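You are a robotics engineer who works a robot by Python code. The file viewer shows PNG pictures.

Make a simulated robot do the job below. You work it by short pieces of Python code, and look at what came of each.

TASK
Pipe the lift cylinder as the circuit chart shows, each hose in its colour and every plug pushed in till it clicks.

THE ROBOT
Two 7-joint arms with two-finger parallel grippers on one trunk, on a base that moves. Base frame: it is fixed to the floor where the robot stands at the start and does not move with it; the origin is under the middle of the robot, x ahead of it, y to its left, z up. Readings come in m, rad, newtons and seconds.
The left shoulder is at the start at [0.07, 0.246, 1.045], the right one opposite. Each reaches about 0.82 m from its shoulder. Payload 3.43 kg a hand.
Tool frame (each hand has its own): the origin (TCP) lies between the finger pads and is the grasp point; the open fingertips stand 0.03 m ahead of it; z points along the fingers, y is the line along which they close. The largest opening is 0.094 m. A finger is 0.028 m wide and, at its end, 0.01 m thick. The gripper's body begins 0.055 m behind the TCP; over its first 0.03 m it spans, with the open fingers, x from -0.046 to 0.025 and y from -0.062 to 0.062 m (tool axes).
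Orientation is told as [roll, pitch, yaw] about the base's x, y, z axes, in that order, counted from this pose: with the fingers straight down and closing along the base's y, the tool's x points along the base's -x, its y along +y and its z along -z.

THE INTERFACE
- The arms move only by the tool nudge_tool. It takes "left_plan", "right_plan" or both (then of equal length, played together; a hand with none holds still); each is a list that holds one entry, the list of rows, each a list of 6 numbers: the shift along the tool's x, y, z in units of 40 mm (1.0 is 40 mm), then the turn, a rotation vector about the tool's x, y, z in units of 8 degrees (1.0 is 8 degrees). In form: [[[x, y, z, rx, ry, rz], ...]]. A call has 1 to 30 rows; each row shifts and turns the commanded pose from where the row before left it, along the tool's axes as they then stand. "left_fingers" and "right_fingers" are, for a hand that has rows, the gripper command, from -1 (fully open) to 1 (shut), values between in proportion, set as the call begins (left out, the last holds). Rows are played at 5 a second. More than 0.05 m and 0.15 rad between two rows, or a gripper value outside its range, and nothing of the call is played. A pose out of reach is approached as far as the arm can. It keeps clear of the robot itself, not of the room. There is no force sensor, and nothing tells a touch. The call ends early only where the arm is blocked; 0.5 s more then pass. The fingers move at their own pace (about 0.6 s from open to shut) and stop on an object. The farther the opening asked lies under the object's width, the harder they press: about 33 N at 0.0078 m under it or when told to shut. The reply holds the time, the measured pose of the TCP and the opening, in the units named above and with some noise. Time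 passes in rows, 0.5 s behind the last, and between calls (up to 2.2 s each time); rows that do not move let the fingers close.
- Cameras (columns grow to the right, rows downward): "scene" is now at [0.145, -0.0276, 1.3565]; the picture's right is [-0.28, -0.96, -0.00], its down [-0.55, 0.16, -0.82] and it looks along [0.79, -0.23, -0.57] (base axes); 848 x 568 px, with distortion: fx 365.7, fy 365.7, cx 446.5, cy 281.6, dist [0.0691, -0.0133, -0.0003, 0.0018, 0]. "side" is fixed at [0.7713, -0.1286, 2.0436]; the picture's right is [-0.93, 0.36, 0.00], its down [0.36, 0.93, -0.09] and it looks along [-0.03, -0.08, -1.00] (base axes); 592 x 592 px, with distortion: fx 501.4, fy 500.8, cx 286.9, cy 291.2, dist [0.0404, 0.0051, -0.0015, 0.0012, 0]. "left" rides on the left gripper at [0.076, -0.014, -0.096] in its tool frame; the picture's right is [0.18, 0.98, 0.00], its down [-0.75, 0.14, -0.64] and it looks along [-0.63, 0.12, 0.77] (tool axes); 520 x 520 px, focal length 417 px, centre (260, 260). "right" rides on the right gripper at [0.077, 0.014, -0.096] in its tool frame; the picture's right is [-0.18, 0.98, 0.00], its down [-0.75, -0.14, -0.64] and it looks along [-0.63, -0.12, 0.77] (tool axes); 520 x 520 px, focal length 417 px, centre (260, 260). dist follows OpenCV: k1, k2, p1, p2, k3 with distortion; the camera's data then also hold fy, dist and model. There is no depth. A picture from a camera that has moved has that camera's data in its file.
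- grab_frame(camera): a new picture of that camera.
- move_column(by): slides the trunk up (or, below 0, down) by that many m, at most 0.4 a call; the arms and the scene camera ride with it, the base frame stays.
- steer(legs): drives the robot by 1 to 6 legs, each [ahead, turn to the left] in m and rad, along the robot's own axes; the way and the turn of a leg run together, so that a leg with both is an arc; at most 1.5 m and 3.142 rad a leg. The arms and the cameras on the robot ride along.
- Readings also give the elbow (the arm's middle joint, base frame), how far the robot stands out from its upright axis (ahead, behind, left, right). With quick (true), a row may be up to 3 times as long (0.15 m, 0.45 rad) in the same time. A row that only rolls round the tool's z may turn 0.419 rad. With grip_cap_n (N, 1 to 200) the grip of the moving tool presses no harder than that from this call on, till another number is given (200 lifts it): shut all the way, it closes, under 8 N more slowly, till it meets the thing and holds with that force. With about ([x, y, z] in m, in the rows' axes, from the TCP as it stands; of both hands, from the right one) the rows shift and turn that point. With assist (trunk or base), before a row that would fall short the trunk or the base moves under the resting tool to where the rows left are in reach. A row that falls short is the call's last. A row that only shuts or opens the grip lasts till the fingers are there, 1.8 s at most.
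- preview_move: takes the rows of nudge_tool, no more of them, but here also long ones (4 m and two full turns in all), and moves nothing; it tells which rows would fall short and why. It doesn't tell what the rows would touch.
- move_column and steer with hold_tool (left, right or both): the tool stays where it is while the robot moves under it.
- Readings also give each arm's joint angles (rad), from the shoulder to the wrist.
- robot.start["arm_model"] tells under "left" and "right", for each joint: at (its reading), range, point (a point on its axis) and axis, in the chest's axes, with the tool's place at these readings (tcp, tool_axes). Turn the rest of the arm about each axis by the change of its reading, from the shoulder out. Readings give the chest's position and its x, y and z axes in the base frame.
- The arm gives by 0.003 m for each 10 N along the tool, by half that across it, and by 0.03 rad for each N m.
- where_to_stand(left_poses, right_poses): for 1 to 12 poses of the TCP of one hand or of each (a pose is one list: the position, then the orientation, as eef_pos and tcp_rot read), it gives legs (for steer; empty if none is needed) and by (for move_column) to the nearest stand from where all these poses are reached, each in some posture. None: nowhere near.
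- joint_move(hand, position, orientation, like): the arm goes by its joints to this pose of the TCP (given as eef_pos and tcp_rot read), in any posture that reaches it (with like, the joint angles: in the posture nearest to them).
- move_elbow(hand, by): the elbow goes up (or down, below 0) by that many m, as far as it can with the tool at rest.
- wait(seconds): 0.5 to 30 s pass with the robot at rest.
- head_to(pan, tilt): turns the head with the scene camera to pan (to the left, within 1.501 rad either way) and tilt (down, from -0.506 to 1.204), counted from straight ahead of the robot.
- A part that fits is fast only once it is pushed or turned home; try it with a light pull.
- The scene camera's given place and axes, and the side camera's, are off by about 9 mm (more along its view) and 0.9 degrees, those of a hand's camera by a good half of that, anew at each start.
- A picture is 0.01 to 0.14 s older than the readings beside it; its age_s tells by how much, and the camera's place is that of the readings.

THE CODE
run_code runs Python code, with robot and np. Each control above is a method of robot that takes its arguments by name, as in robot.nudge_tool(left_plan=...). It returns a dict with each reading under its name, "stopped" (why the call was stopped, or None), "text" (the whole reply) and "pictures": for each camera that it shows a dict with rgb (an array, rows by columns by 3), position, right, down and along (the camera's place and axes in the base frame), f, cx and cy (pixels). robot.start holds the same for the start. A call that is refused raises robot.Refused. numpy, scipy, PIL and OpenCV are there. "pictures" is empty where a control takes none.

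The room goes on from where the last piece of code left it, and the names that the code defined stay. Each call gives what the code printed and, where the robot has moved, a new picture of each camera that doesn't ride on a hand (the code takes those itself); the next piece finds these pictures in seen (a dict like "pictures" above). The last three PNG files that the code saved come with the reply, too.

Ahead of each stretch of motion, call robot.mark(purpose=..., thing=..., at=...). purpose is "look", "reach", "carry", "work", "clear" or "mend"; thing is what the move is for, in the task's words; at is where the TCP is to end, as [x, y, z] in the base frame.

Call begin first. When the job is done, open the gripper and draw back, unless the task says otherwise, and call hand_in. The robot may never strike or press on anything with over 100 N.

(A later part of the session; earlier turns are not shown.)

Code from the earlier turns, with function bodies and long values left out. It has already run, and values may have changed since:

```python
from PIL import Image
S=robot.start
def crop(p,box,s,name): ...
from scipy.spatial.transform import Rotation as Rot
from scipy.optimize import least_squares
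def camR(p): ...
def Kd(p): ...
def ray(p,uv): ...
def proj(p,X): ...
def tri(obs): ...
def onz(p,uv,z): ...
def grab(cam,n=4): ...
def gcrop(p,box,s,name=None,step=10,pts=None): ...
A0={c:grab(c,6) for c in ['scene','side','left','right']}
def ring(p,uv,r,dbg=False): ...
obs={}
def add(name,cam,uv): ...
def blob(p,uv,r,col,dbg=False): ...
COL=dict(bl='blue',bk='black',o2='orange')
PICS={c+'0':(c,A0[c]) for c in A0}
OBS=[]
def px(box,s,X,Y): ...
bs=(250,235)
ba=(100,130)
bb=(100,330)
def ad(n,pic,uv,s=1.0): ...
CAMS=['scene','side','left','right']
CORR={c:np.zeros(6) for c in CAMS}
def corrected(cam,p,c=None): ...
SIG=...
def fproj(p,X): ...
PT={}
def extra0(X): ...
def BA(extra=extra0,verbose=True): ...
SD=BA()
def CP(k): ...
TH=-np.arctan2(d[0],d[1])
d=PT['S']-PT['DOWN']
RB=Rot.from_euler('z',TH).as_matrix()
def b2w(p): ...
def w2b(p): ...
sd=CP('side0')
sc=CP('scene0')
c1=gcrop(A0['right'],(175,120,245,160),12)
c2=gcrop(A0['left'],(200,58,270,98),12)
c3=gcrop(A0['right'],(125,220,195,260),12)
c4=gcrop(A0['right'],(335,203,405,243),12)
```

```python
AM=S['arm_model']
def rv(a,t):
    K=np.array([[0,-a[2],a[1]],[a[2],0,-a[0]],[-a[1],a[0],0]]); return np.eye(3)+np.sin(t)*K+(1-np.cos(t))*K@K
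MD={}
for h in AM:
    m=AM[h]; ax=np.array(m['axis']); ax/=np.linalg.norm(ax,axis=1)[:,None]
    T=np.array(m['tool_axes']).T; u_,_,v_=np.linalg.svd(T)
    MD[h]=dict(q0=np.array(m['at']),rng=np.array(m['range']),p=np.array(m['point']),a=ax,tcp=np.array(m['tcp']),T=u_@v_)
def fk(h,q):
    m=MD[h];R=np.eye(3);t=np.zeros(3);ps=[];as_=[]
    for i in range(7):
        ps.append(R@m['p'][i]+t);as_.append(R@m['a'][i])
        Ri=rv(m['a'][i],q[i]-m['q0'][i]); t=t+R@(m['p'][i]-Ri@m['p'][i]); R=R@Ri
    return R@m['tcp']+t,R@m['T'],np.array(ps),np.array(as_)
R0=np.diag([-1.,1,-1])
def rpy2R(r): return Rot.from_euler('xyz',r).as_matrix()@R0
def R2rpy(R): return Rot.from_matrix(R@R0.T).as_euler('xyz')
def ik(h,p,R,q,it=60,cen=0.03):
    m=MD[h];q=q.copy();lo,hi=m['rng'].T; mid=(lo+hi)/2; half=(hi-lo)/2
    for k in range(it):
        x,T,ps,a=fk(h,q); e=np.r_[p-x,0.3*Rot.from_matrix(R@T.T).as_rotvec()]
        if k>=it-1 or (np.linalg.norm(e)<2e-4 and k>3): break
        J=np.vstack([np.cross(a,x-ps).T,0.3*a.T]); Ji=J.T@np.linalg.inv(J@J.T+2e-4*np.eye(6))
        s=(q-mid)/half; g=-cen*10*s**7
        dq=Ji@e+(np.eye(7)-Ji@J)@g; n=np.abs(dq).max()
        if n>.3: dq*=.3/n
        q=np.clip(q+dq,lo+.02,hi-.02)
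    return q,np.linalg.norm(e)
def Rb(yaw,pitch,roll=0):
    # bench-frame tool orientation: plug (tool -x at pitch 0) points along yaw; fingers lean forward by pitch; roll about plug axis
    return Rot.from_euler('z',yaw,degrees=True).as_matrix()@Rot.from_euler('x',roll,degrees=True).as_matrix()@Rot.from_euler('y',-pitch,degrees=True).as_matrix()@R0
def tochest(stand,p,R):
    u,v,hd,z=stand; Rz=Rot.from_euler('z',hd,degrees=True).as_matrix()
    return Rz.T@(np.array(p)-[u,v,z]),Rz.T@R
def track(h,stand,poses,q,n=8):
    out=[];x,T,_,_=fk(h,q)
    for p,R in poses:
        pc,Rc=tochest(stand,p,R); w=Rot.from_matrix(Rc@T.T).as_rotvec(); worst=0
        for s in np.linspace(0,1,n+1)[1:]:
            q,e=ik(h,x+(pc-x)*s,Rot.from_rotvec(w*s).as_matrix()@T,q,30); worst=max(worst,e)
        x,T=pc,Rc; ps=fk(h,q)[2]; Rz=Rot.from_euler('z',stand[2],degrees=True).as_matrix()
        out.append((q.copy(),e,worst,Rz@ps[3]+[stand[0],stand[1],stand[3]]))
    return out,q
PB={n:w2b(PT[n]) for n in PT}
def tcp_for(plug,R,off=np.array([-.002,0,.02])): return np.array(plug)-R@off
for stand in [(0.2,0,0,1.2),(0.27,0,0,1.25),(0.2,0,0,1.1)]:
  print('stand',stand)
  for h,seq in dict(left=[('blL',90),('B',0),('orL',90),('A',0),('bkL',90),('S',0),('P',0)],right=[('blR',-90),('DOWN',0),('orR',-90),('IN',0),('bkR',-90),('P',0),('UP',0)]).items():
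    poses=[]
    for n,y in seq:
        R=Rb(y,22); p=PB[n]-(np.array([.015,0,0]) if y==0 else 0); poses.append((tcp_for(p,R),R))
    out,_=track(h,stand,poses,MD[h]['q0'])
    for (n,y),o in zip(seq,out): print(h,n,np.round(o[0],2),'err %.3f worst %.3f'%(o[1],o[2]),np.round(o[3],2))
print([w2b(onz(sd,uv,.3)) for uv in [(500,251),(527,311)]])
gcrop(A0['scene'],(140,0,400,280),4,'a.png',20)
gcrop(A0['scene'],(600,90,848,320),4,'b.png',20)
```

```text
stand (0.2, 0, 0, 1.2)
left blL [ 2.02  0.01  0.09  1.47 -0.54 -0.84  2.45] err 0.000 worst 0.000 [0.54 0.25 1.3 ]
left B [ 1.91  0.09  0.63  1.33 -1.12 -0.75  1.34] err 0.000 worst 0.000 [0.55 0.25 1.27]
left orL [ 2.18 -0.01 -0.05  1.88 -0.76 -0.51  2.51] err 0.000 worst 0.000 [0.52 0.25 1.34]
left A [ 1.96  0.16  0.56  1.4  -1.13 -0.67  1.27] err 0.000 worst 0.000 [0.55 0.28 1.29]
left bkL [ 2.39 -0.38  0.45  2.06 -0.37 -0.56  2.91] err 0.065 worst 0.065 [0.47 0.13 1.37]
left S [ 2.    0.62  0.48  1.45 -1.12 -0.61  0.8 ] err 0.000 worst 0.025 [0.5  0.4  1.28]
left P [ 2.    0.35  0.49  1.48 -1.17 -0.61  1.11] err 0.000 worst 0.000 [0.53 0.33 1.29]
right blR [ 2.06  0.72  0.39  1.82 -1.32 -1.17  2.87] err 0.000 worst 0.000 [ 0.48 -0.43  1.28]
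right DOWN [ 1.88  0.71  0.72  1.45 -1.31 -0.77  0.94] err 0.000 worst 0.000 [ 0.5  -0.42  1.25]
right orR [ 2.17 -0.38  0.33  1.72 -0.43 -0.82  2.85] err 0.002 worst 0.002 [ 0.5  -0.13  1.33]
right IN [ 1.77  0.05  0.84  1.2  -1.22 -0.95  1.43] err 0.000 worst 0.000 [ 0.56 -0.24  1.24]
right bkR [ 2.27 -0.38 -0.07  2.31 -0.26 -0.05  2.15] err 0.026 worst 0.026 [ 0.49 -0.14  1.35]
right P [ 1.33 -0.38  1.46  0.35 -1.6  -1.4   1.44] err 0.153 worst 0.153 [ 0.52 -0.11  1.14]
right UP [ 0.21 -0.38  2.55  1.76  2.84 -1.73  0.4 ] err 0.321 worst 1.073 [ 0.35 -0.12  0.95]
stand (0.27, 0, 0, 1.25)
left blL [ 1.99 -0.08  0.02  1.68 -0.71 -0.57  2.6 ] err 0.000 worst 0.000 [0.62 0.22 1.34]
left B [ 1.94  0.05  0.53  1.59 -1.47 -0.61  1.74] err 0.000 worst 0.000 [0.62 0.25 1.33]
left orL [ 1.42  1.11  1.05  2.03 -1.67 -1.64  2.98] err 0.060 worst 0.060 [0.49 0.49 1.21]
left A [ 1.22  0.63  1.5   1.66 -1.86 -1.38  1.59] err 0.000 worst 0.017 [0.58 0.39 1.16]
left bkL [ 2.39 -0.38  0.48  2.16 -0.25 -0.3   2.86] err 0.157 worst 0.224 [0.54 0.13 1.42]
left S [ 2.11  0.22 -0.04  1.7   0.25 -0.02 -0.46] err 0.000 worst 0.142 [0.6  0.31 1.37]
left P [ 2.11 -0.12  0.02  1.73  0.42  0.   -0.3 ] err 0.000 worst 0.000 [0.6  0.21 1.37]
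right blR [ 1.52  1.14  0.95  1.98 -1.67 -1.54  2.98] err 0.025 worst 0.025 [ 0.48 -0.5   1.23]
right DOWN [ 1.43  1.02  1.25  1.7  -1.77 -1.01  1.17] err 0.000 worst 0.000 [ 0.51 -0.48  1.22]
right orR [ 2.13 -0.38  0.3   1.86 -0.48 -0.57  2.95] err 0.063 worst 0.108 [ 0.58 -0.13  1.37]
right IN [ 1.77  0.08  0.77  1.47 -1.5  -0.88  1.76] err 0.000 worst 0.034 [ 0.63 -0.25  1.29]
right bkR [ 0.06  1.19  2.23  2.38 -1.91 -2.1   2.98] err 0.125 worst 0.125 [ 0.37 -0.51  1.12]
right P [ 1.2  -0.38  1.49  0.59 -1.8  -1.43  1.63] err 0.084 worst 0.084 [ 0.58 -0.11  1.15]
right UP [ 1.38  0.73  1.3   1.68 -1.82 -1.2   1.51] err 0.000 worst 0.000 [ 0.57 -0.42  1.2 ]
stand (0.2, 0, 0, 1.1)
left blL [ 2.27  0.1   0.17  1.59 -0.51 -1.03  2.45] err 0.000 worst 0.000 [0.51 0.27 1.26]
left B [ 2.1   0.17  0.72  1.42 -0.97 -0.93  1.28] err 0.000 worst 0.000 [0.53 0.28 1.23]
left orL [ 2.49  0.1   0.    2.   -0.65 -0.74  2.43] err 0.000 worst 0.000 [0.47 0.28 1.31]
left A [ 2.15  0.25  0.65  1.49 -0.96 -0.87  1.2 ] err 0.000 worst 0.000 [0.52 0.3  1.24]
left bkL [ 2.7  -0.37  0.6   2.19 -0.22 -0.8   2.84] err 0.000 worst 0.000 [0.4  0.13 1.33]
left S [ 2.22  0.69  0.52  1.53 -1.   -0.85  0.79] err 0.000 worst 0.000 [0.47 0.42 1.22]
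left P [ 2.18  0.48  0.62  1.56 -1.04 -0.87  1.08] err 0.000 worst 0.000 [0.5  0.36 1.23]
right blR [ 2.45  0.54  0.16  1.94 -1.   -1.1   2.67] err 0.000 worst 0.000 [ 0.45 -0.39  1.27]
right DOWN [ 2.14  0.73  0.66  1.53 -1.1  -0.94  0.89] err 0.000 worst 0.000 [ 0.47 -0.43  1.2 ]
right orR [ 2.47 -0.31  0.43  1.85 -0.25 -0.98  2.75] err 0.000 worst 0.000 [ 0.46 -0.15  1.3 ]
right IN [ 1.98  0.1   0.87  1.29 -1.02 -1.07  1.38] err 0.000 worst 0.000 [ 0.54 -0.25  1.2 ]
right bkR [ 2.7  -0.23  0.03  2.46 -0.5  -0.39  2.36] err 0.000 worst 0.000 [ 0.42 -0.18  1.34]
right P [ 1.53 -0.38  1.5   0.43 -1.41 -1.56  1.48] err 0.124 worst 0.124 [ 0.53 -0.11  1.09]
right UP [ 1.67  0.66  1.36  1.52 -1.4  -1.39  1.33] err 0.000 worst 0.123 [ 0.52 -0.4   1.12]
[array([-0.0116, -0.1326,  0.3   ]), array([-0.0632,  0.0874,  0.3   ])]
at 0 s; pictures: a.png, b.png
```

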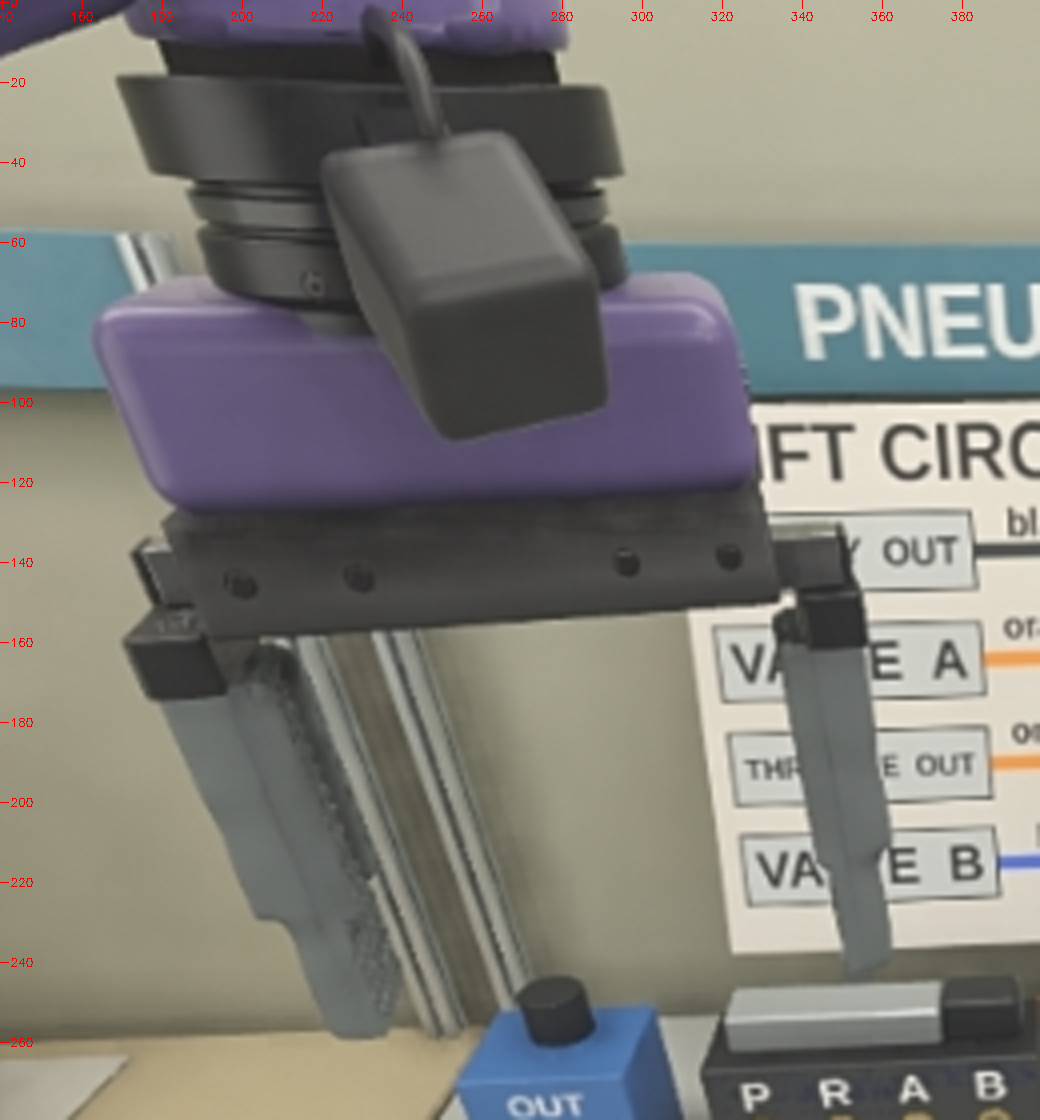

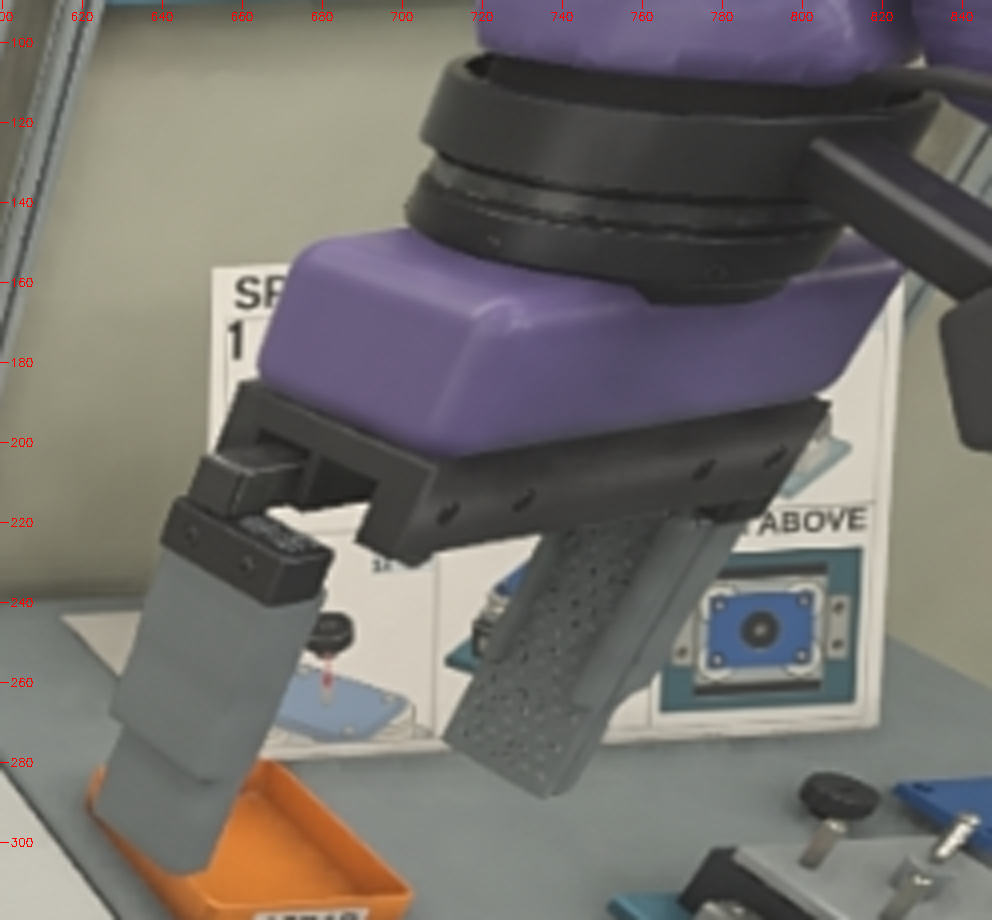

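```python
PB['o2R']=np.array([1.0525,-.3904,.836])
def mkrows(p0,R0_,poses):
    rows=[];p,R=np.array(p0),R0_
    for pn,Rn in poses:
        d=R.T@(pn-p)/.04; w=Rot.from_matrix(R.T@Rn).as_rotvec()/np.radians(8)
        rows.append([float(x) for x in np.r_[d,w]]); p,R=np.array(pn),Rn
    return rows
LAST=S
def meas(h,r=None):
    r=r or LAST; return np.array(r[h+'_eef_pos']),rpy2R(r[h+'_tcp_rot'])
def prev_at(stand,h,poses):
    ch=np.array(LAST['chest position']); CA=np.array(LAST['chest axes']).T
    pw=[]
    for p,R in poses:
        pc,Rc=tochest(stand,p,R); pw.append((ch+CA@pc,CA@Rc))
    return robot.preview_move(**{h+'_plan':[mkrows(*meas(h),pw)]})
def PP(n,y,pitch=22,roll=0,up=0,back=None):
    R=Rb(y,pitch,roll); p=PB[n]-(np.array([.015 if back is None else back,0,0]) if y==0 else 0)+[0,0,up]; return (tcp_for(p,R),R)
PB['bkR2']=np.array([.54,.02,.836])
for stand in [(0.17,0.02,0,1.044),(0.17,0.02,0,1.1),(0.2,0.02,0,1.044)]:
  print('stand',stand)
  for h,seq in dict(left=[('blL',90),('B',0),('orL',90),('A',0),('bkL',90),('S',0),('bkR2',-90),('P',0)],right=[('blR',-90),('DOWN',0),('orR',-90),('IN',0)]).items():
    poses=[PP(n,y) for n,y in seq]
    out,_=track(h,stand,poses,MD[h]['q0'])
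    for (n,y),o in zip(seq,out): print(h,n,np.round(o[0],2),'err %.3f worst %.3f'%(o[1],o[2]),np.round(o[3],2))
r=prev_at((0.17,0.02,0,1.1),'left',[PP('blL',90),PP('B',0)]); print(r)
for stand in [(0.32,0.02,0,1.1),(0.35,0.0,0,1.15),(0.35,-.03,0,1.2),(0.3,0.0,12,1.15)]:
  for roll in (20,30):
    poses=[PP('o2R',-90,15,roll,up=.15),PP('o2R',-90,15,roll),PP('OUT',0,15,roll),PP('UP',0)]
    out,_=track('right',stand,poses,np.array([1.98,.1,.87,1.29,-1.02,-1.07,1.38]))
    print(stand,roll,poses[1][1][:,2])
    for o in out[1:]: print('  ',np.round(o[0],2),'err %.3f worst %.3f'%(o[1],o[2]),np.round(o[3],2))
```

```text
stand (0.17, 0.02, 0, 1.044)
left blL [ 2.31  0.08  0.22  1.45 -0.37 -1.23  2.43] err 0.000 worst 0.000 [0.47 0.28 1.22]
left B [ 2.08  0.12  0.82  1.21 -0.82 -1.12  1.2 ] err 0.000 worst 0.000 [0.5  0.28 1.17]
left orL [ 2.57  0.17  0.11  1.9  -0.55 -1.01  2.45] err 0.000 worst 0.000 [0.42 0.31 1.27]
left A [ 2.12  0.23  0.79  1.29 -0.84 -1.08  1.15] err 0.000 worst 0.000 [0.5  0.31 1.18]
left bkL [ 2.77 -0.29  0.63  2.07 -0.11 -1.04  2.82] err 0.000 worst 0.000 [0.36 0.17 1.29]
left S [ 2.18  0.66  0.69  1.38 -0.9  -1.06  0.79] err 0.000 worst 0.000 [0.45 0.43 1.16]
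left bkR2 [ 2.03  0.6   1.1   2.18 -1.04 -0.96  0.1 ] err 0.000 worst 0.000 [0.47 0.41 1.14]
left P [ 2.1   0.48  0.85  1.39 -0.97 -1.13  1.07] err 0.000 worst 0.000 [0.48 0.38 1.16]
right blR [ 2.36  0.91  0.54  1.83 -1.02 -1.64  2.75] err 0.000 worst 0.000 [ 0.39 -0.45  1.16]
right DOWN [ 1.98  0.81  1.03  1.35 -1.08 -1.25  0.85] err 0.000 worst 0.000 [ 0.45 -0.42  1.12]
right orR [ 2.53 -0.17  0.44  1.8  -0.25 -1.16  2.73] err 0.000 worst 0.000 [ 0.43 -0.17  1.26]
right IN [ 2.02  0.12  0.91  1.16 -0.88 -1.19  1.24] err 0.000 worst 0.000 [ 0.51 -0.24  1.15]
stand (0.17, 0.02, 0, 1.1)
left blL [ 2.19  0.04  0.18  1.43 -0.41 -1.1   2.42] err 0.000 worst 0.000 [0.49 0.27 1.25]
left B [ 2.    0.1   0.77  1.21 -0.9  -1.01  1.21] err 0.000 worst 0.000 [0.51 0.27 1.2 ]
left orL [ 2.43  0.1   0.07  1.88 -0.59 -0.84  2.45] err 0.000 worst 0.000 [0.45 0.29 1.3 ]
left A [ 2.05  0.18  0.71  1.29 -0.91 -0.95  1.15] err 0.000 worst 0.000 [0.51 0.3  1.21]
left bkL [ 2.62 -0.38  0.58  2.05 -0.21 -0.89  2.85] err 0.000 worst 0.000 [0.39 0.15 1.32]
left S [ 2.11  0.62  0.62  1.38 -0.95 -0.9   0.77] err 0.000 worst 0.000 [0.46 0.42 1.2 ]
left bkR2 [ 1.99  0.52  0.96  2.15 -1.21 -0.78  0.09] err 0.000 worst 0.000 [0.49 0.39 1.19]
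left P [ 2.05  0.43  0.74  1.39 -1.02 -0.96  1.06] err 0.000 worst 0.000 [0.49 0.37 1.21]
right blR [ 2.24  0.86  0.5   1.81 -1.13 -1.47  2.75] err 0.000 worst 0.000 [ 0.41 -0.44  1.2 ]
right DOWN [ 1.92  0.79  0.95  1.35 -1.14 -1.09  0.83] err 0.000 worst 0.000 [ 0.45 -0.41  1.16]
right orR [ 2.4  -0.23  0.39  1.77 -0.32 -1.02  2.74] err 0.000 worst 0.000 [ 0.45 -0.15  1.29]
right IN [ 1.93  0.1   0.86  1.16 -0.97 -1.08  1.25] err 0.000 worst 0.000 [ 0.52 -0.23  1.19]
stand (0.2, 0.02, 0, 1.044)
left blL [ 2.39  0.1   0.23  1.61 -0.43 -1.17  2.47] err 0.000 worst 0.000 [0.49 0.29 1.24]
left B [ 2.15  0.17  0.82  1.38 -0.88 -1.09  1.29] err 0.000 worst 0.000 [0.52 0.29 1.19]
left orL [ 2.64  0.17  0.09  2.03 -0.59 -0.96  2.48] err 0.000 worst 0.000 [0.43 0.31 1.28]
left A [ 2.19  0.27  0.77  1.46 -0.9  -1.05  1.23] err 0.000 worst 0.000 [0.51 0.32 1.19]
left bkL [ 2.83 -0.28  0.69  2.16 -0.09 -1.    2.85] err 0.000 worst 0.000 [0.38 0.17 1.3 ]
left S [ 2.26  0.73  0.65  1.54 -0.97 -1.04  0.87] err 0.000 worst 0.000 [0.46 0.45 1.17]
left bkR2 [ 2.05  0.62  1.1   2.28 -1.11 -0.94  0.2 ] err 0.000 worst 0.000 [0.5  0.41 1.15]
left P [ 2.14  0.57  0.87  1.55 -1.06 -1.15  1.18] err 0.000 worst 0.000 [0.5  0.4  1.17]
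right blR [ 2.51  0.9   0.38  1.96 -1.03 -1.57  2.77] err 0.000 worst 0.000 [ 0.4  -0.45  1.18]
right DOWN [ 2.07  0.89  0.95  1.52 -1.11 -1.23  0.91] err 0.000 worst 0.000 [ 0.45 -0.44  1.13]
right orR [ 2.6  -0.18  0.46  1.91 -0.25 -1.1   2.74] err 0.000 worst 0.000 [ 0.44 -0.16  1.27]
right IN [ 2.1   0.16  0.89  1.34 -0.92 -1.15  1.33] err 0.000 worst 0.000 [ 0.53 -0.25  1.17]
{'stopped': None, 'text': 'every row is in reach', 'every row is in reach': '', 'pictures': {}}
(0.32, 0.02, 0, 1.1) 20 [ 0.3304 -0.2588 -0.9077]
   [ 1.78  0.35  0.45  0.69 -0.64 -1.    2.06] err 0.000 worst 0.000 [ 0.67 -0.31  1.13]
   [ 2.24  0.58  0.71  1.95 -1.06 -0.66  1.27] err 0.000 worst 0.000 [ 0.6  -0.37  1.24]
   [ 2.35  0.65  0.59  2.06 -1.36 -0.92  1.51] err 0.000 worst 0.000 [ 0.58 -0.39  1.25]
(0.32, 0.02, 0, 1.1) 30 [ 0.483  -0.2588 -0.8365]
   [ 1.93  0.36  0.26  0.98 -0.81 -0.62  2.2 ] err 0.000 worst 0.000 [ 0.66 -0.32  1.17]
   [ 2.17  0.72  0.74  1.96 -1.02 -0.55  1.1 ] err 0.000 worst 0.000 [ 0.59 -0.4   1.21]
   [ 2.37  0.63  0.57  2.06 -1.36 -0.9   1.5 ] err 0.000 worst 0.000 [ 0.58 -0.38  1.26]
(0.35, 0.0, 0, 1.15) 20 [ 0.3304 -0.2588 -0.9077]
   [ 1.85  0.31  0.26  0.94 -0.67 -0.76  2.15] err 0.000 worst 0.000 [ 0.7  -0.33  1.2 ]
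   [ 2.28  0.35  0.53  2.02 -1.21 -0.34  1.4 ] err 0.000 worst 0.000 [ 0.65 -0.33  1.31]
   [ 2.42  0.29  0.37  2.14 -1.57 -0.53  1.77] err 0.000 worst 0.000 [ 0.63 -0.32  1.34]
(0.35, 0.0, 0, 1.15) 30 [ 0.483  -0.2588 -0.8365]
   [ 1.94  0.2   0.    1.15 -0.73 -0.37  2.26] err 0.000 worst 0.000 [ 0.7  -0.3   1.23]
   [ 2.17  0.57  0.6   2.03 -1.3  -0.3   1.32] err 0.000 worst 0.000 [ 0.64 -0.39  1.27]
   [ 2.37  0.4   0.43  2.14 -1.58 -0.65  1.77] err 0.000 worst 0.000 [ 0.63 -0.35  1.33]
(0.35, -0.03, 0, 1.2) 20 [ 0.3304 -0.2588 -0.9077]
   [ 1.72  0.21  0.21  0.86 -0.62 -0.7   2.19] err 0.000 worst 0.000 [ 0.71 -0.33  1.21]
   [ 2.23  0.03  0.4   1.92 -1.28 -0.06  1.53] err 0.000 worst 0.000 [ 0.67 -0.27  1.36]
   [ 2.4  -0.34  0.16  2.05 -0.04  0.08  0.38] err 0.000 worst 0.000 [ 0.63 -0.17  1.38]
(0.35, -0.03, 0, 1.2) 30 [ 0.483  -0.2588 -0.8365]
   [ 1.81  0.06 -0.09  1.07 -0.58 -0.29  2.26] err 0.000 worst 0.000 [ 0.71 -0.3   1.24]
   [ 2.18  0.15  0.39  1.94 -1.28  0.11  1.35] err 0.000 worst 0.000 [ 0.67 -0.31  1.34]
   [ 2.39 -0.34  0.16  2.05 -0.01  0.08  0.35] err 0.000 worst 0.000 [ 0.63 -0.18  1.38]
(0.3, 0.0, 12, 1.15) 20 [ 0.3304 -0.2588 -0.9077]
   [ 1.86  0.56  0.23  0.91 -0.68 -0.78  2.11] err 0.000 worst 0.000 [ 0.69 -0.32  1.19]
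   [ 2.36  0.58  0.35  2.04 -1.23 -0.37  1.36] err 0.000 worst 0.000 [ 0.64 -0.33  1.31]
   [ 2.5   0.48  0.15  2.15 -1.59 -0.53  1.72] err 0.000 worst 0.000 [ 0.62 -0.32  1.34]
(0.3, 0.0, 12, 1.15) 30 [ 0.483  -0.2588 -0.8365]
   [ 1.96  0.48 -0.02  1.12 -0.82 -0.4   2.26] err 0.000 worst 0.000 [ 0.69 -0.3   1.22]
   [ 2.28  0.82  0.42  2.04 -1.26 -0.34  1.23] err 0.000 worst 0.000 [ 0.63 -0.39  1.26]
   [ 2.47  0.64  0.24  2.15 -1.6  -0.7   1.72] err 0.000 worst 0.000 [ 0.62 -0.36  1.32]
at 0 s; pictures: scene, side
```

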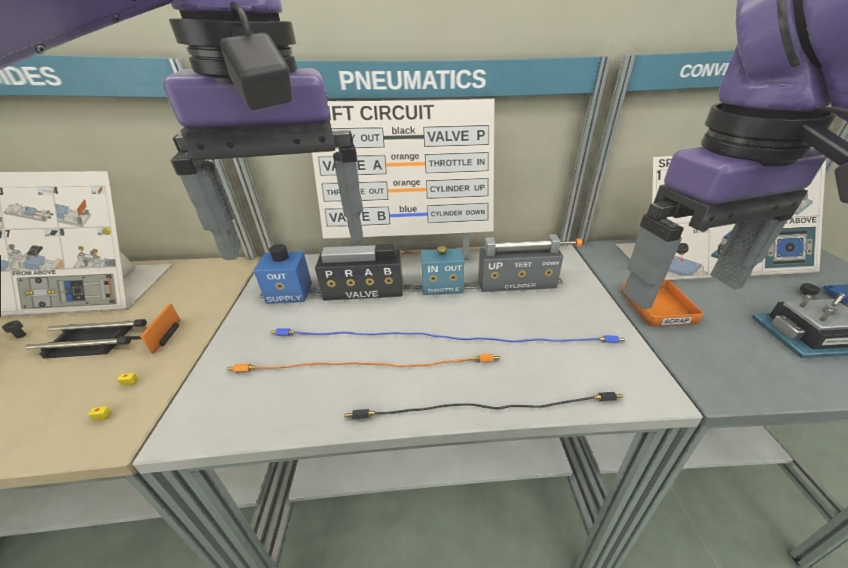

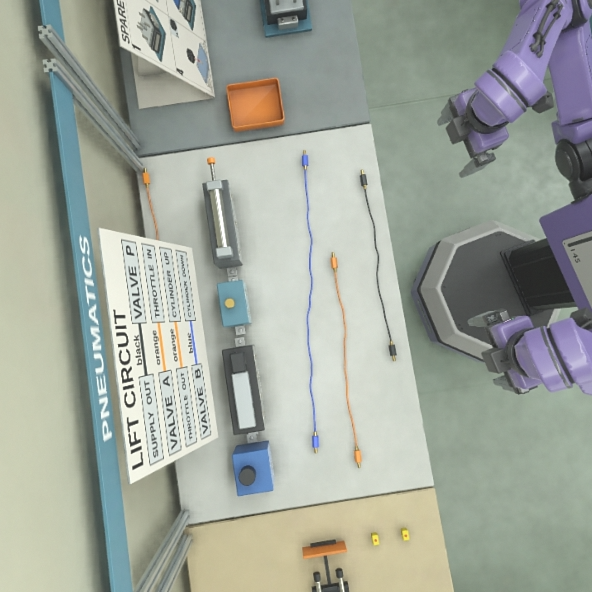

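```python
g=PP('blL',90)
robot.mark(purpose='reach',thing='blue hose',at=[float(x) for x in b2w(g[0])])
r=robot.steer(legs=[[0.18,-0.208]]); print(r['text']); LAST=r
robot.mark(purpose='look',thing='hoses and ports',at=[float(x) for x in r['left_eef_pos']])
r=robot.head_to(pan=0.0,tilt=0.85); print(r['text']); LAST=r
A1={c:grab(c,4) for c in CAMS}
for c in A1: print(c,A1[c]['position'],A1[c]['along'])
Image.fromarray(np.hstack([A1['left']['rgb'],A1['right']['rgb']])).resize((1872,936),Image.BICUBIC).save('a.png')
```

```text
time: 2.2
left_eef_pos: [0.6418, -0.1009, 1.2272]
left_tcp_rot: [0.001, -0.002, -0.22]
left_width: 0.0938
left_joint angles: [2.7, -0.077, 0.761, 0.897, 0.625, -2.361, 1.539]
left_elbow: [0.4357, 0.134, 1.2926]
right_eef_pos: [0.4601, -0.4223, 1.1723]
right_tcp_rot: [0.002, -0.002, -0.218]
right_width: 0.0938
right_joint angles: [2.962, 1.101, 0.902, 1.798, 0.375, -2.819, 1.92]
right_elbow: [0.1912, -0.5261, 1.1923]
trunk travel left (down, up): [-0.625, 0.215]
robot x, y, heading: [0.1848, -0.0214, -0.219]
stands out: [0.515, 0.272, 0.309, 0.57]
chest position: [0.1846, -0.0196, 1.0441]
chest axes: [[0.9764, -0.2161, 0.0008], [0.2161, 0.9764, -0.0001], [-0.0007, 0.0003, 1.0]]
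head pan, tilt: [-0.281, 0.606]
time: 3.4
left_eef_pos: [0.6428, -0.1009, 1.2268]
left_tcp_rot: [0.001, 0.0, -0.22]
left_width: 0.0938
left_joint angles: [2.7, -0.077, 0.761, 0.897, 0.625, -2.361, 1.539]
left_elbow: [0.4357, 0.134, 1.2926]
right_eef_pos: [0.4616, -0.4232, 1.1726]
right_tcp_rot: [0.002, -0.001, -0.218]
right_width: 0.0938
right_joint angles: [2.962, 1.101, 0.902, 1.799, 0.375, -2.819, 1.92]
right_elbow: [0.1912, -0.5261, 1.1923]
trunk travel left (down, up): [-0.625, 0.215]
robot x, y, heading: [0.1848, -0.0214, -0.219]
stands out: [0.516, 0.272, 0.309, 0.57]
chest position: [0.185, -0.0205, 1.0447]
chest axes: [[0.9763, -0.2163, -0.0001], [0.2163, 0.9763, 0.0002], [0.0001, -0.0002, 1.0]]
head pan, tilt: [-0.002, 0.848]
scene [ 0.3187 -0.0499  1.3339] [ 0.6452 -0.1436 -0.7504]
side [ 0.7713 -0.1286  2.0436] [-0.0316 -0.0812 -0.9962]
left [ 0.5636 -0.1002  1.3228] [ 0.643  -0.0185 -0.7656]
right [ 0.389  -0.3942  1.2677] [ 0.5912 -0.2503 -0.7668]
at 3 s; pictures: scene, side, a.png
```

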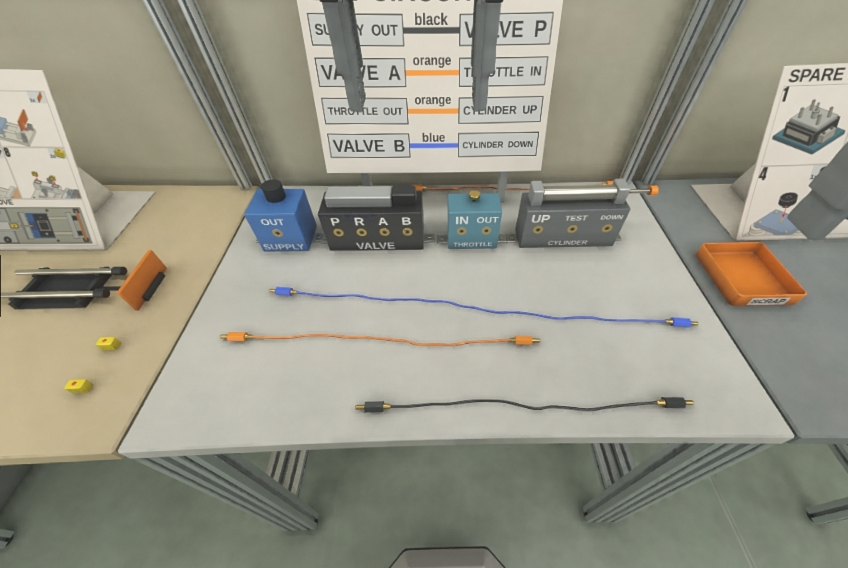

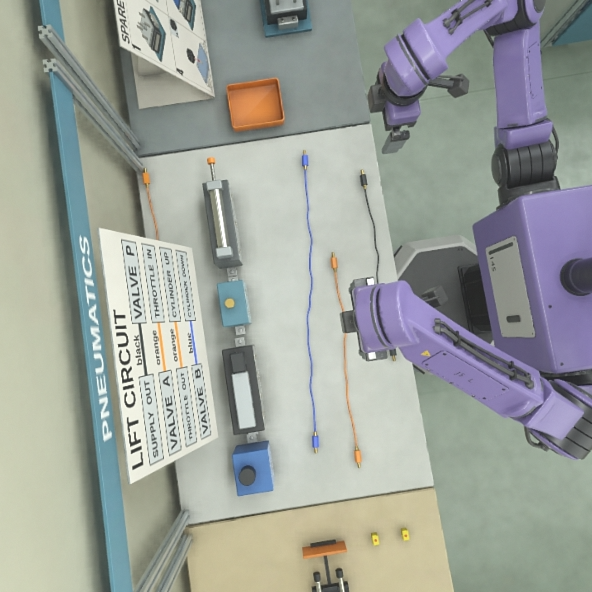

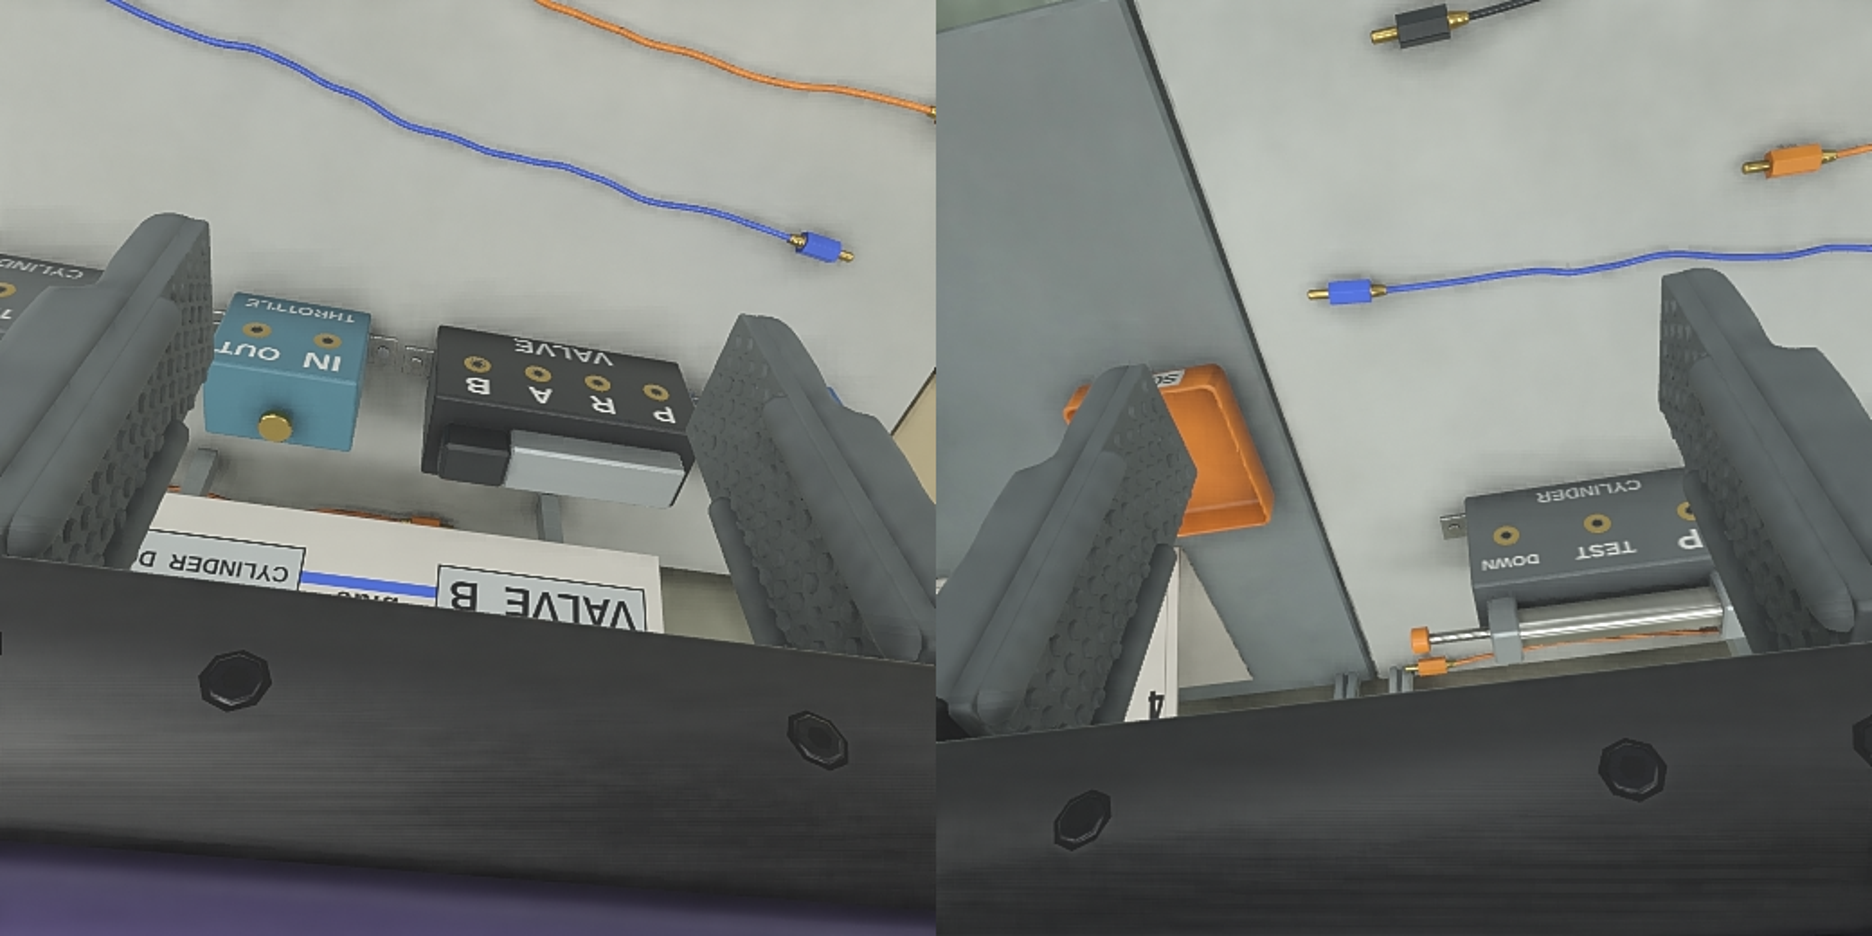

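```python
PORTS=['S','P','R','A','B','IN','OUT','UP','TEST','DOWN']
def addpic(pid,cam,p,names,show=True):
    PICS[pid]=(cam,p); q=corrected(cam,p); OBS[:]=[o for o in OBS if o[1]!=pid]
    for n in names:
        uv=proj(q,PT[n]); dist=(PT[n]-q['position'])@q['along']
        if n in PORTS:
            r=.0135*q['f']/dist+1; m=ring(p,uv,r); m,ax,_=ring(p,m,r,True); s=.3
        else:
            r=.03*q['f']/dist; m=blob(p,uv,r,COL[n[:2]]); ax=None; s=.6*max(1,.45/dist)
        if show: print(pid,n,np.round(m,1),np.round(m-uv,1),ax)
        OBS.append((n,pid,m,s))
PT['o2R']=b2w(PB['o2R'])
addpic('scene1','scene',A1['scene'],PORTS+['blL','blR','orL','orR','bkL','bkR'])
addpic('left1','left',A1['left'],['P','R','A','B','IN','OUT','blL'])
addpic('right1','right',A1['right'],['TEST','DOWN','blR','orR','bkR'])
ad('o2R','side0',obs['o2R']['side'],.6); ad('o2R','right1',blob(A1['right'],(276,370),9,'orange'),.8)
ad('rod','right1',(268.5,355.3),1); ad('knob','left1',(152.5,237.5),1.5)
SD=BA()
for n in PORTS+['blL','blR','orL','orR','bkL','bkR','o2R','val_bl']: print(n,w2b(PT[n]),SD[n])
gcrop(A1['right'],(210,325,450,400),7,'a.png',20)
gcrop(A1['left'],(70,240,420,350),5,'b.png',20)
```

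```text
scene1 S [277.  232.6] [ 0.2 -0.8] [ 7.3321 11.2063]
scene1 P [338.1 232.1] [ 0.2 -0.8] [ 8.0473 11.037 ]
scene1 R [361.2 231.8] [ 0.  -0.8] [ 7.957  11.0138]
scene1 A [384.1 231.5] [-0.1 -1. ] [ 8.3401 10.5891]
scene1 B [407.1 231.2] [ 0. -1.] [ 8.3795 10.6157]
scene1 IN [461.3 230.6] [-0.  -0.5] [7.9017 9.9385]
scene1 OUT [485.9 230.2] [-0.2 -0.4] [7.9717 9.9644]
scene1 UP [537.6 229.2] [-0.2 -0.4] [ 7.9152 10.7316]
scene1 TEST [571.9 228.5] [-0.5 -0.4] [ 7.6316 10.9755]
scene1 DOWN [606.7 227.7] [-0.4 -0.4] [ 7.5578 11.3903]
scene1 blL [282.4 290.6] [ 0.1 -1.2] None
scene1 blR [681.7 321.8] [-0.3 -0.8] None
scene1 orL [235.5 336. ] [ 0.2 -1.3] None
scene1 orR [523.4 339.7] [-0.2 -1.2] None
scene1 bkL [373.3 407.1] [ 0.3 -1.5] None
scene1 bkR [674.9 402.5] [-0.5 -1.2] None
left1 P [364.  217.6] [-2.4  1.7] [ 7.9239 14.9596]
left1 R [331.6 212.5] [-2.2  1.7] [ 8.0506 14.9619]
left1 A [298.5 207.4] [-2.2  1.7] [ 8.1526 15.202 ]
left1 B [264.7 202.2] [-2.1  1.7] [ 8.3644 15.3451]
left1 IN [181.5 189.1] [-1.9  0. ] [ 8.1853 15.2902]
left1 OUT [142.2 182.9] [-1.7 -0.1] [ 8.1334 15.9706]
left1 blL [456.5 137.3] [-1.5  1.5] None
right1 TEST [366.9 290.4] [-2.1 -0.1] [10.5323 15.0276]
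right1 DOWN [316.4 297.1] [-1.9 -0.1] [10.4629 14.5223]
right1 blR [229.2 161.8] [-1.7  1.2] None
right1 orR [477.4  88.6] [-3.   1.2] None
right1 bkR [270.1  14.3] [-2.3  3.6] None
scene [-0.0001 -0.0027 -0.0093 -0.0073  0.0151  0.0129] [0.0026 0.0027 0.0027 0.0037 0.0031 0.0024]
side [ 0.      0.0004 -0.0015 -0.0024  0.0061 -0.0038] [0.005  0.0042 0.0047 0.0034 0.0042 0.0032]
left [-0.      0.0016  0.0025 -0.0069 -0.002   0.0008] [0.0023 0.0024 0.0027 0.0039 0.0035 0.0028]
right [-0.0021 -0.0026 -0.0006  0.0094 -0.0022 -0.0017] [0.0022 0.0023 0.0026 0.0037 0.0033 0.0028]
scene0 rms 0.42 max 1.80 val_tr
left0 rms 0.32 max 1.06 val_tr
right0 rms 0.27 max 0.56 tabR
side0 rms 0.29 max 0.66 tabL
scene1 rms 0.17 max 0.39 orR
left1 rms 0.17 max 0.33 blL
right1 rms 0.35 max 0.84 bkR
S [0.8576 0.3222 0.8718] [0.006  0.0034 0.0046]
P [0.8568 0.2084 0.8722] [0.0036 0.0028 0.0032]
R [0.8566 0.1644 0.8722] [0.0035 0.0027 0.0032]
A [0.8564 0.1206 0.8722] [0.0034 0.0026 0.0032]
B [0.8562 0.0767 0.8722] [0.0033 0.0025 0.0032]
IN [ 0.8549 -0.0279  0.8728] [0.0031 0.0024 0.0032]
OUT [ 0.8547 -0.0757  0.8728] [0.0031 0.0024 0.0032]
UP [ 0.8561 -0.1756  0.8714] [0.0031 0.0023 0.0032]
TEST [ 0.8556 -0.2417  0.8714] [0.003  0.0023 0.0032]
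DOWN [ 0.8553 -0.3077  0.8714] [0.0029 0.0024 0.0032]
blL [0.7478 0.2977 0.8309] [0.0034 0.003  0.0028]
blR [ 0.6631 -0.382   0.8309] [0.0023 0.0022 0.0028]
orL [0.6545 0.346  0.8308] [0.0033 0.0032 0.0028]
orR [ 0.6331 -0.1172  0.831 ] [0.0024 0.0021 0.0028]
bkL [0.5293 0.114  0.8307] [0.0025 0.0024 0.0028]
bkR [ 0.528  -0.3108  0.8307] [0.0021 0.002  0.0028]
o2R [ 1.0563 -0.3965  0.8314] [0.0039 0.0032 0.0044]
val_bl [0.8568 0.2357 0.8246] [0.0047 0.0032 0.0038]
at 3 s; pictures: a.png, b.png
```

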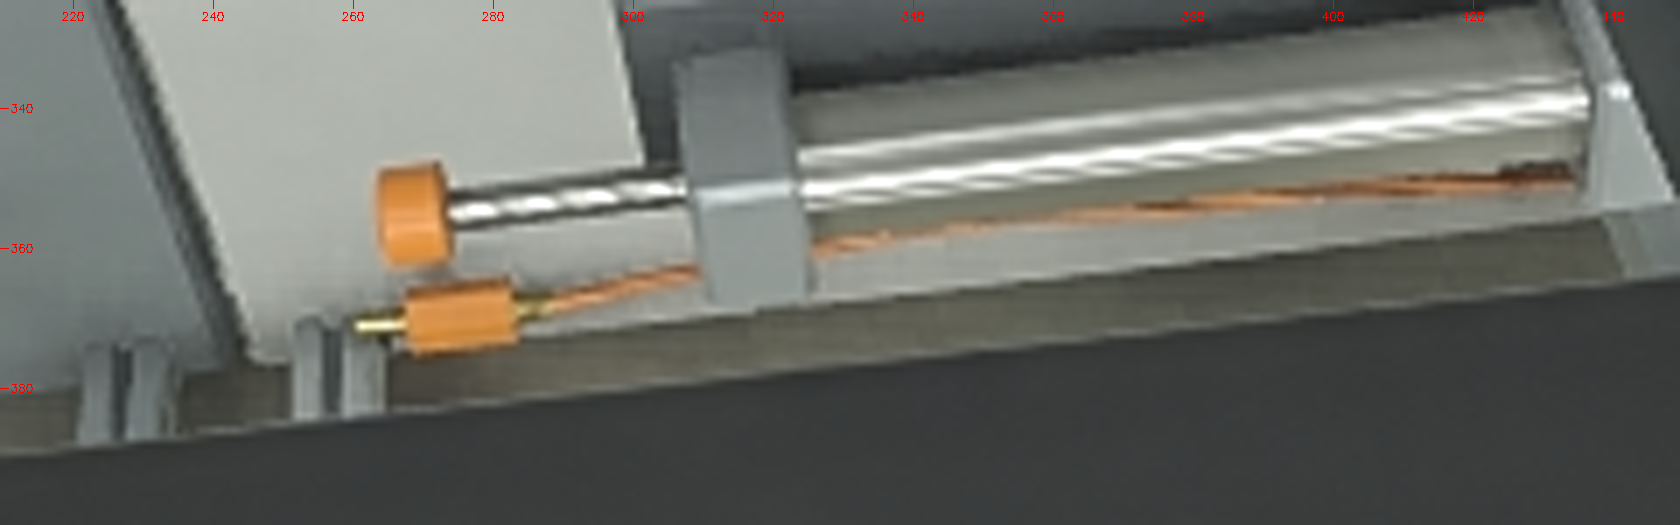

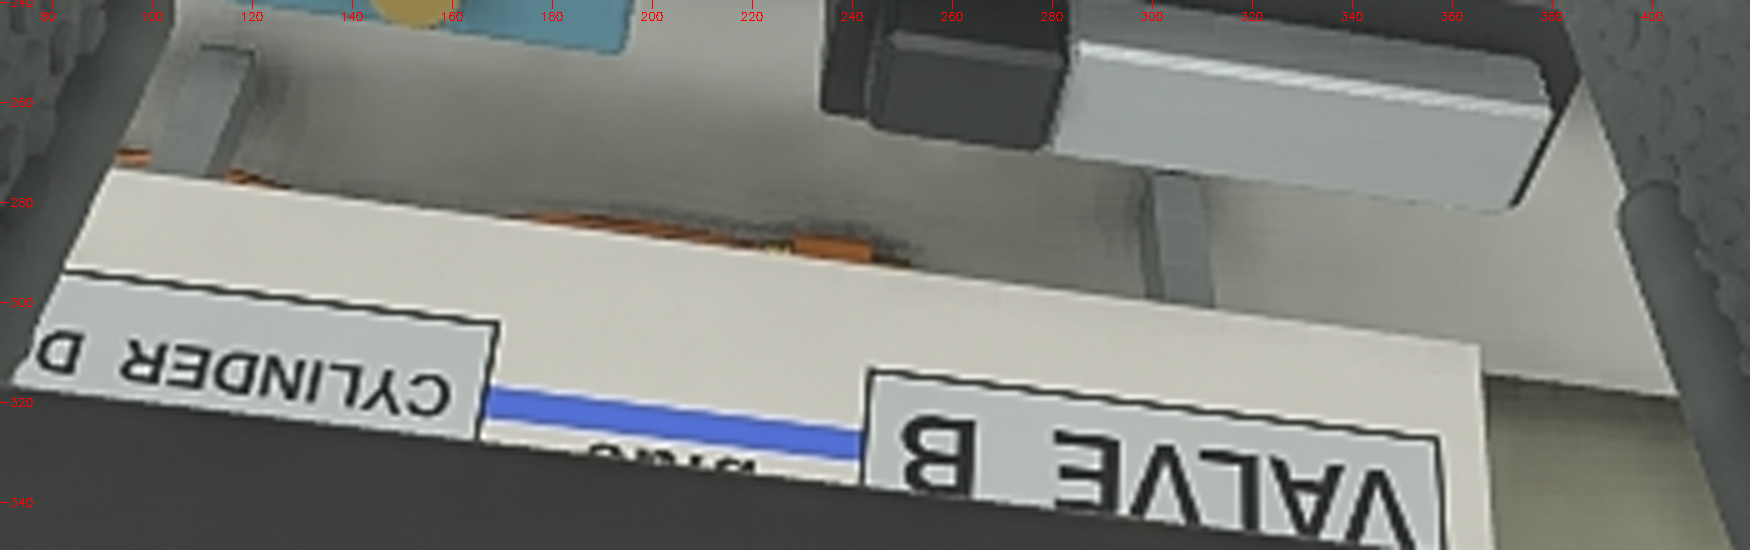

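```python
def toolFK(h,r):
    x,T,_,_=fk(h,np.array(r[h+'_joint angles'])); CA=np.array(r['chest axes']).T; u_,_,v_=np.linalg.svd(CA);CA=u_@v_
    return np.array(r['chest position'])+CA@x,CA@T
CT={'left':[],'right':[]}
for h in CT:
    for r,p in [(S,A0[h]),(LAST,A1[h])]:
        for x,T in (meas(h,r),toolFK(h,r)):
            t=T.T@(p['position']-x); Rc=T.T@camR(p); CT[h].append((t,Rc)); print(h,t,Rot.from_matrix(Rc).as_rotvec())
NOM={'left':np.array([.076,-.014,-.096]),'right':np.array([.077,.014,-.096])}
def camtool(h):
    return NOM[h],Rot.from_matrix(np.array([c[1] for c in CT[h]])).mean().as_matrix()
def toolcam(h,p):
    t,Rc=camtool(h); R=camR(p)@Rc.T; return p['position']-R@t,R
def toolview(h,p):
    t,Rc=camtool(h); q=dict(p); q['position']=t; q['right'],q['down'],q['along']=Rc.T; return corrected(h,q)
ims=[]
for h in CT:
    q=toolview(h,A1[h]); row=[]
    for sy in(-1,1):
        pts=np.array([[sx*.014,sy*y,z] for sx in(-1,1) for y,z in[(.047,.03),(.057,.03),(.047,.02),(.047,.01),(.047,0)]])
        uv=proj(q,pts); c=proj(q,[0,sy*.048,.025])
        row.append(gcrop(A1[h],(c[0]-60,c[1]-55,c[0]+60,c[1]+65),6,pts=uv,step=20)[:714,:714])
    ims.append(np.hstack(row))
Image.fromarray(np.vstack(ims)).save('a.png')
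```

```text
left [ 0.0793 -0.0124 -0.0957] [-0.5799 -0.4813  1.3254]
left [ 0.0778 -0.013  -0.0966] [-0.5804 -0.4811  1.324 ]
left [ 0.0774 -0.0165 -0.096 ] [-0.5829 -0.4804  1.3223]
left [ 0.0775 -0.0148 -0.0955] [-0.5836 -0.48    1.3249]
right [ 0.0753  0.0137 -0.0966] [-0.5079 -0.6097  1.6781]
right [ 0.077   0.0146 -0.0982] [-0.5068 -0.609   1.6771]
right [ 0.0771  0.0128 -0.0952] [-0.5045 -0.6088  1.6749]
right [ 0.0758  0.0134 -0.0958] [-0.5054 -0.6081  1.6771]
at 3 s; pictures: a.png
```

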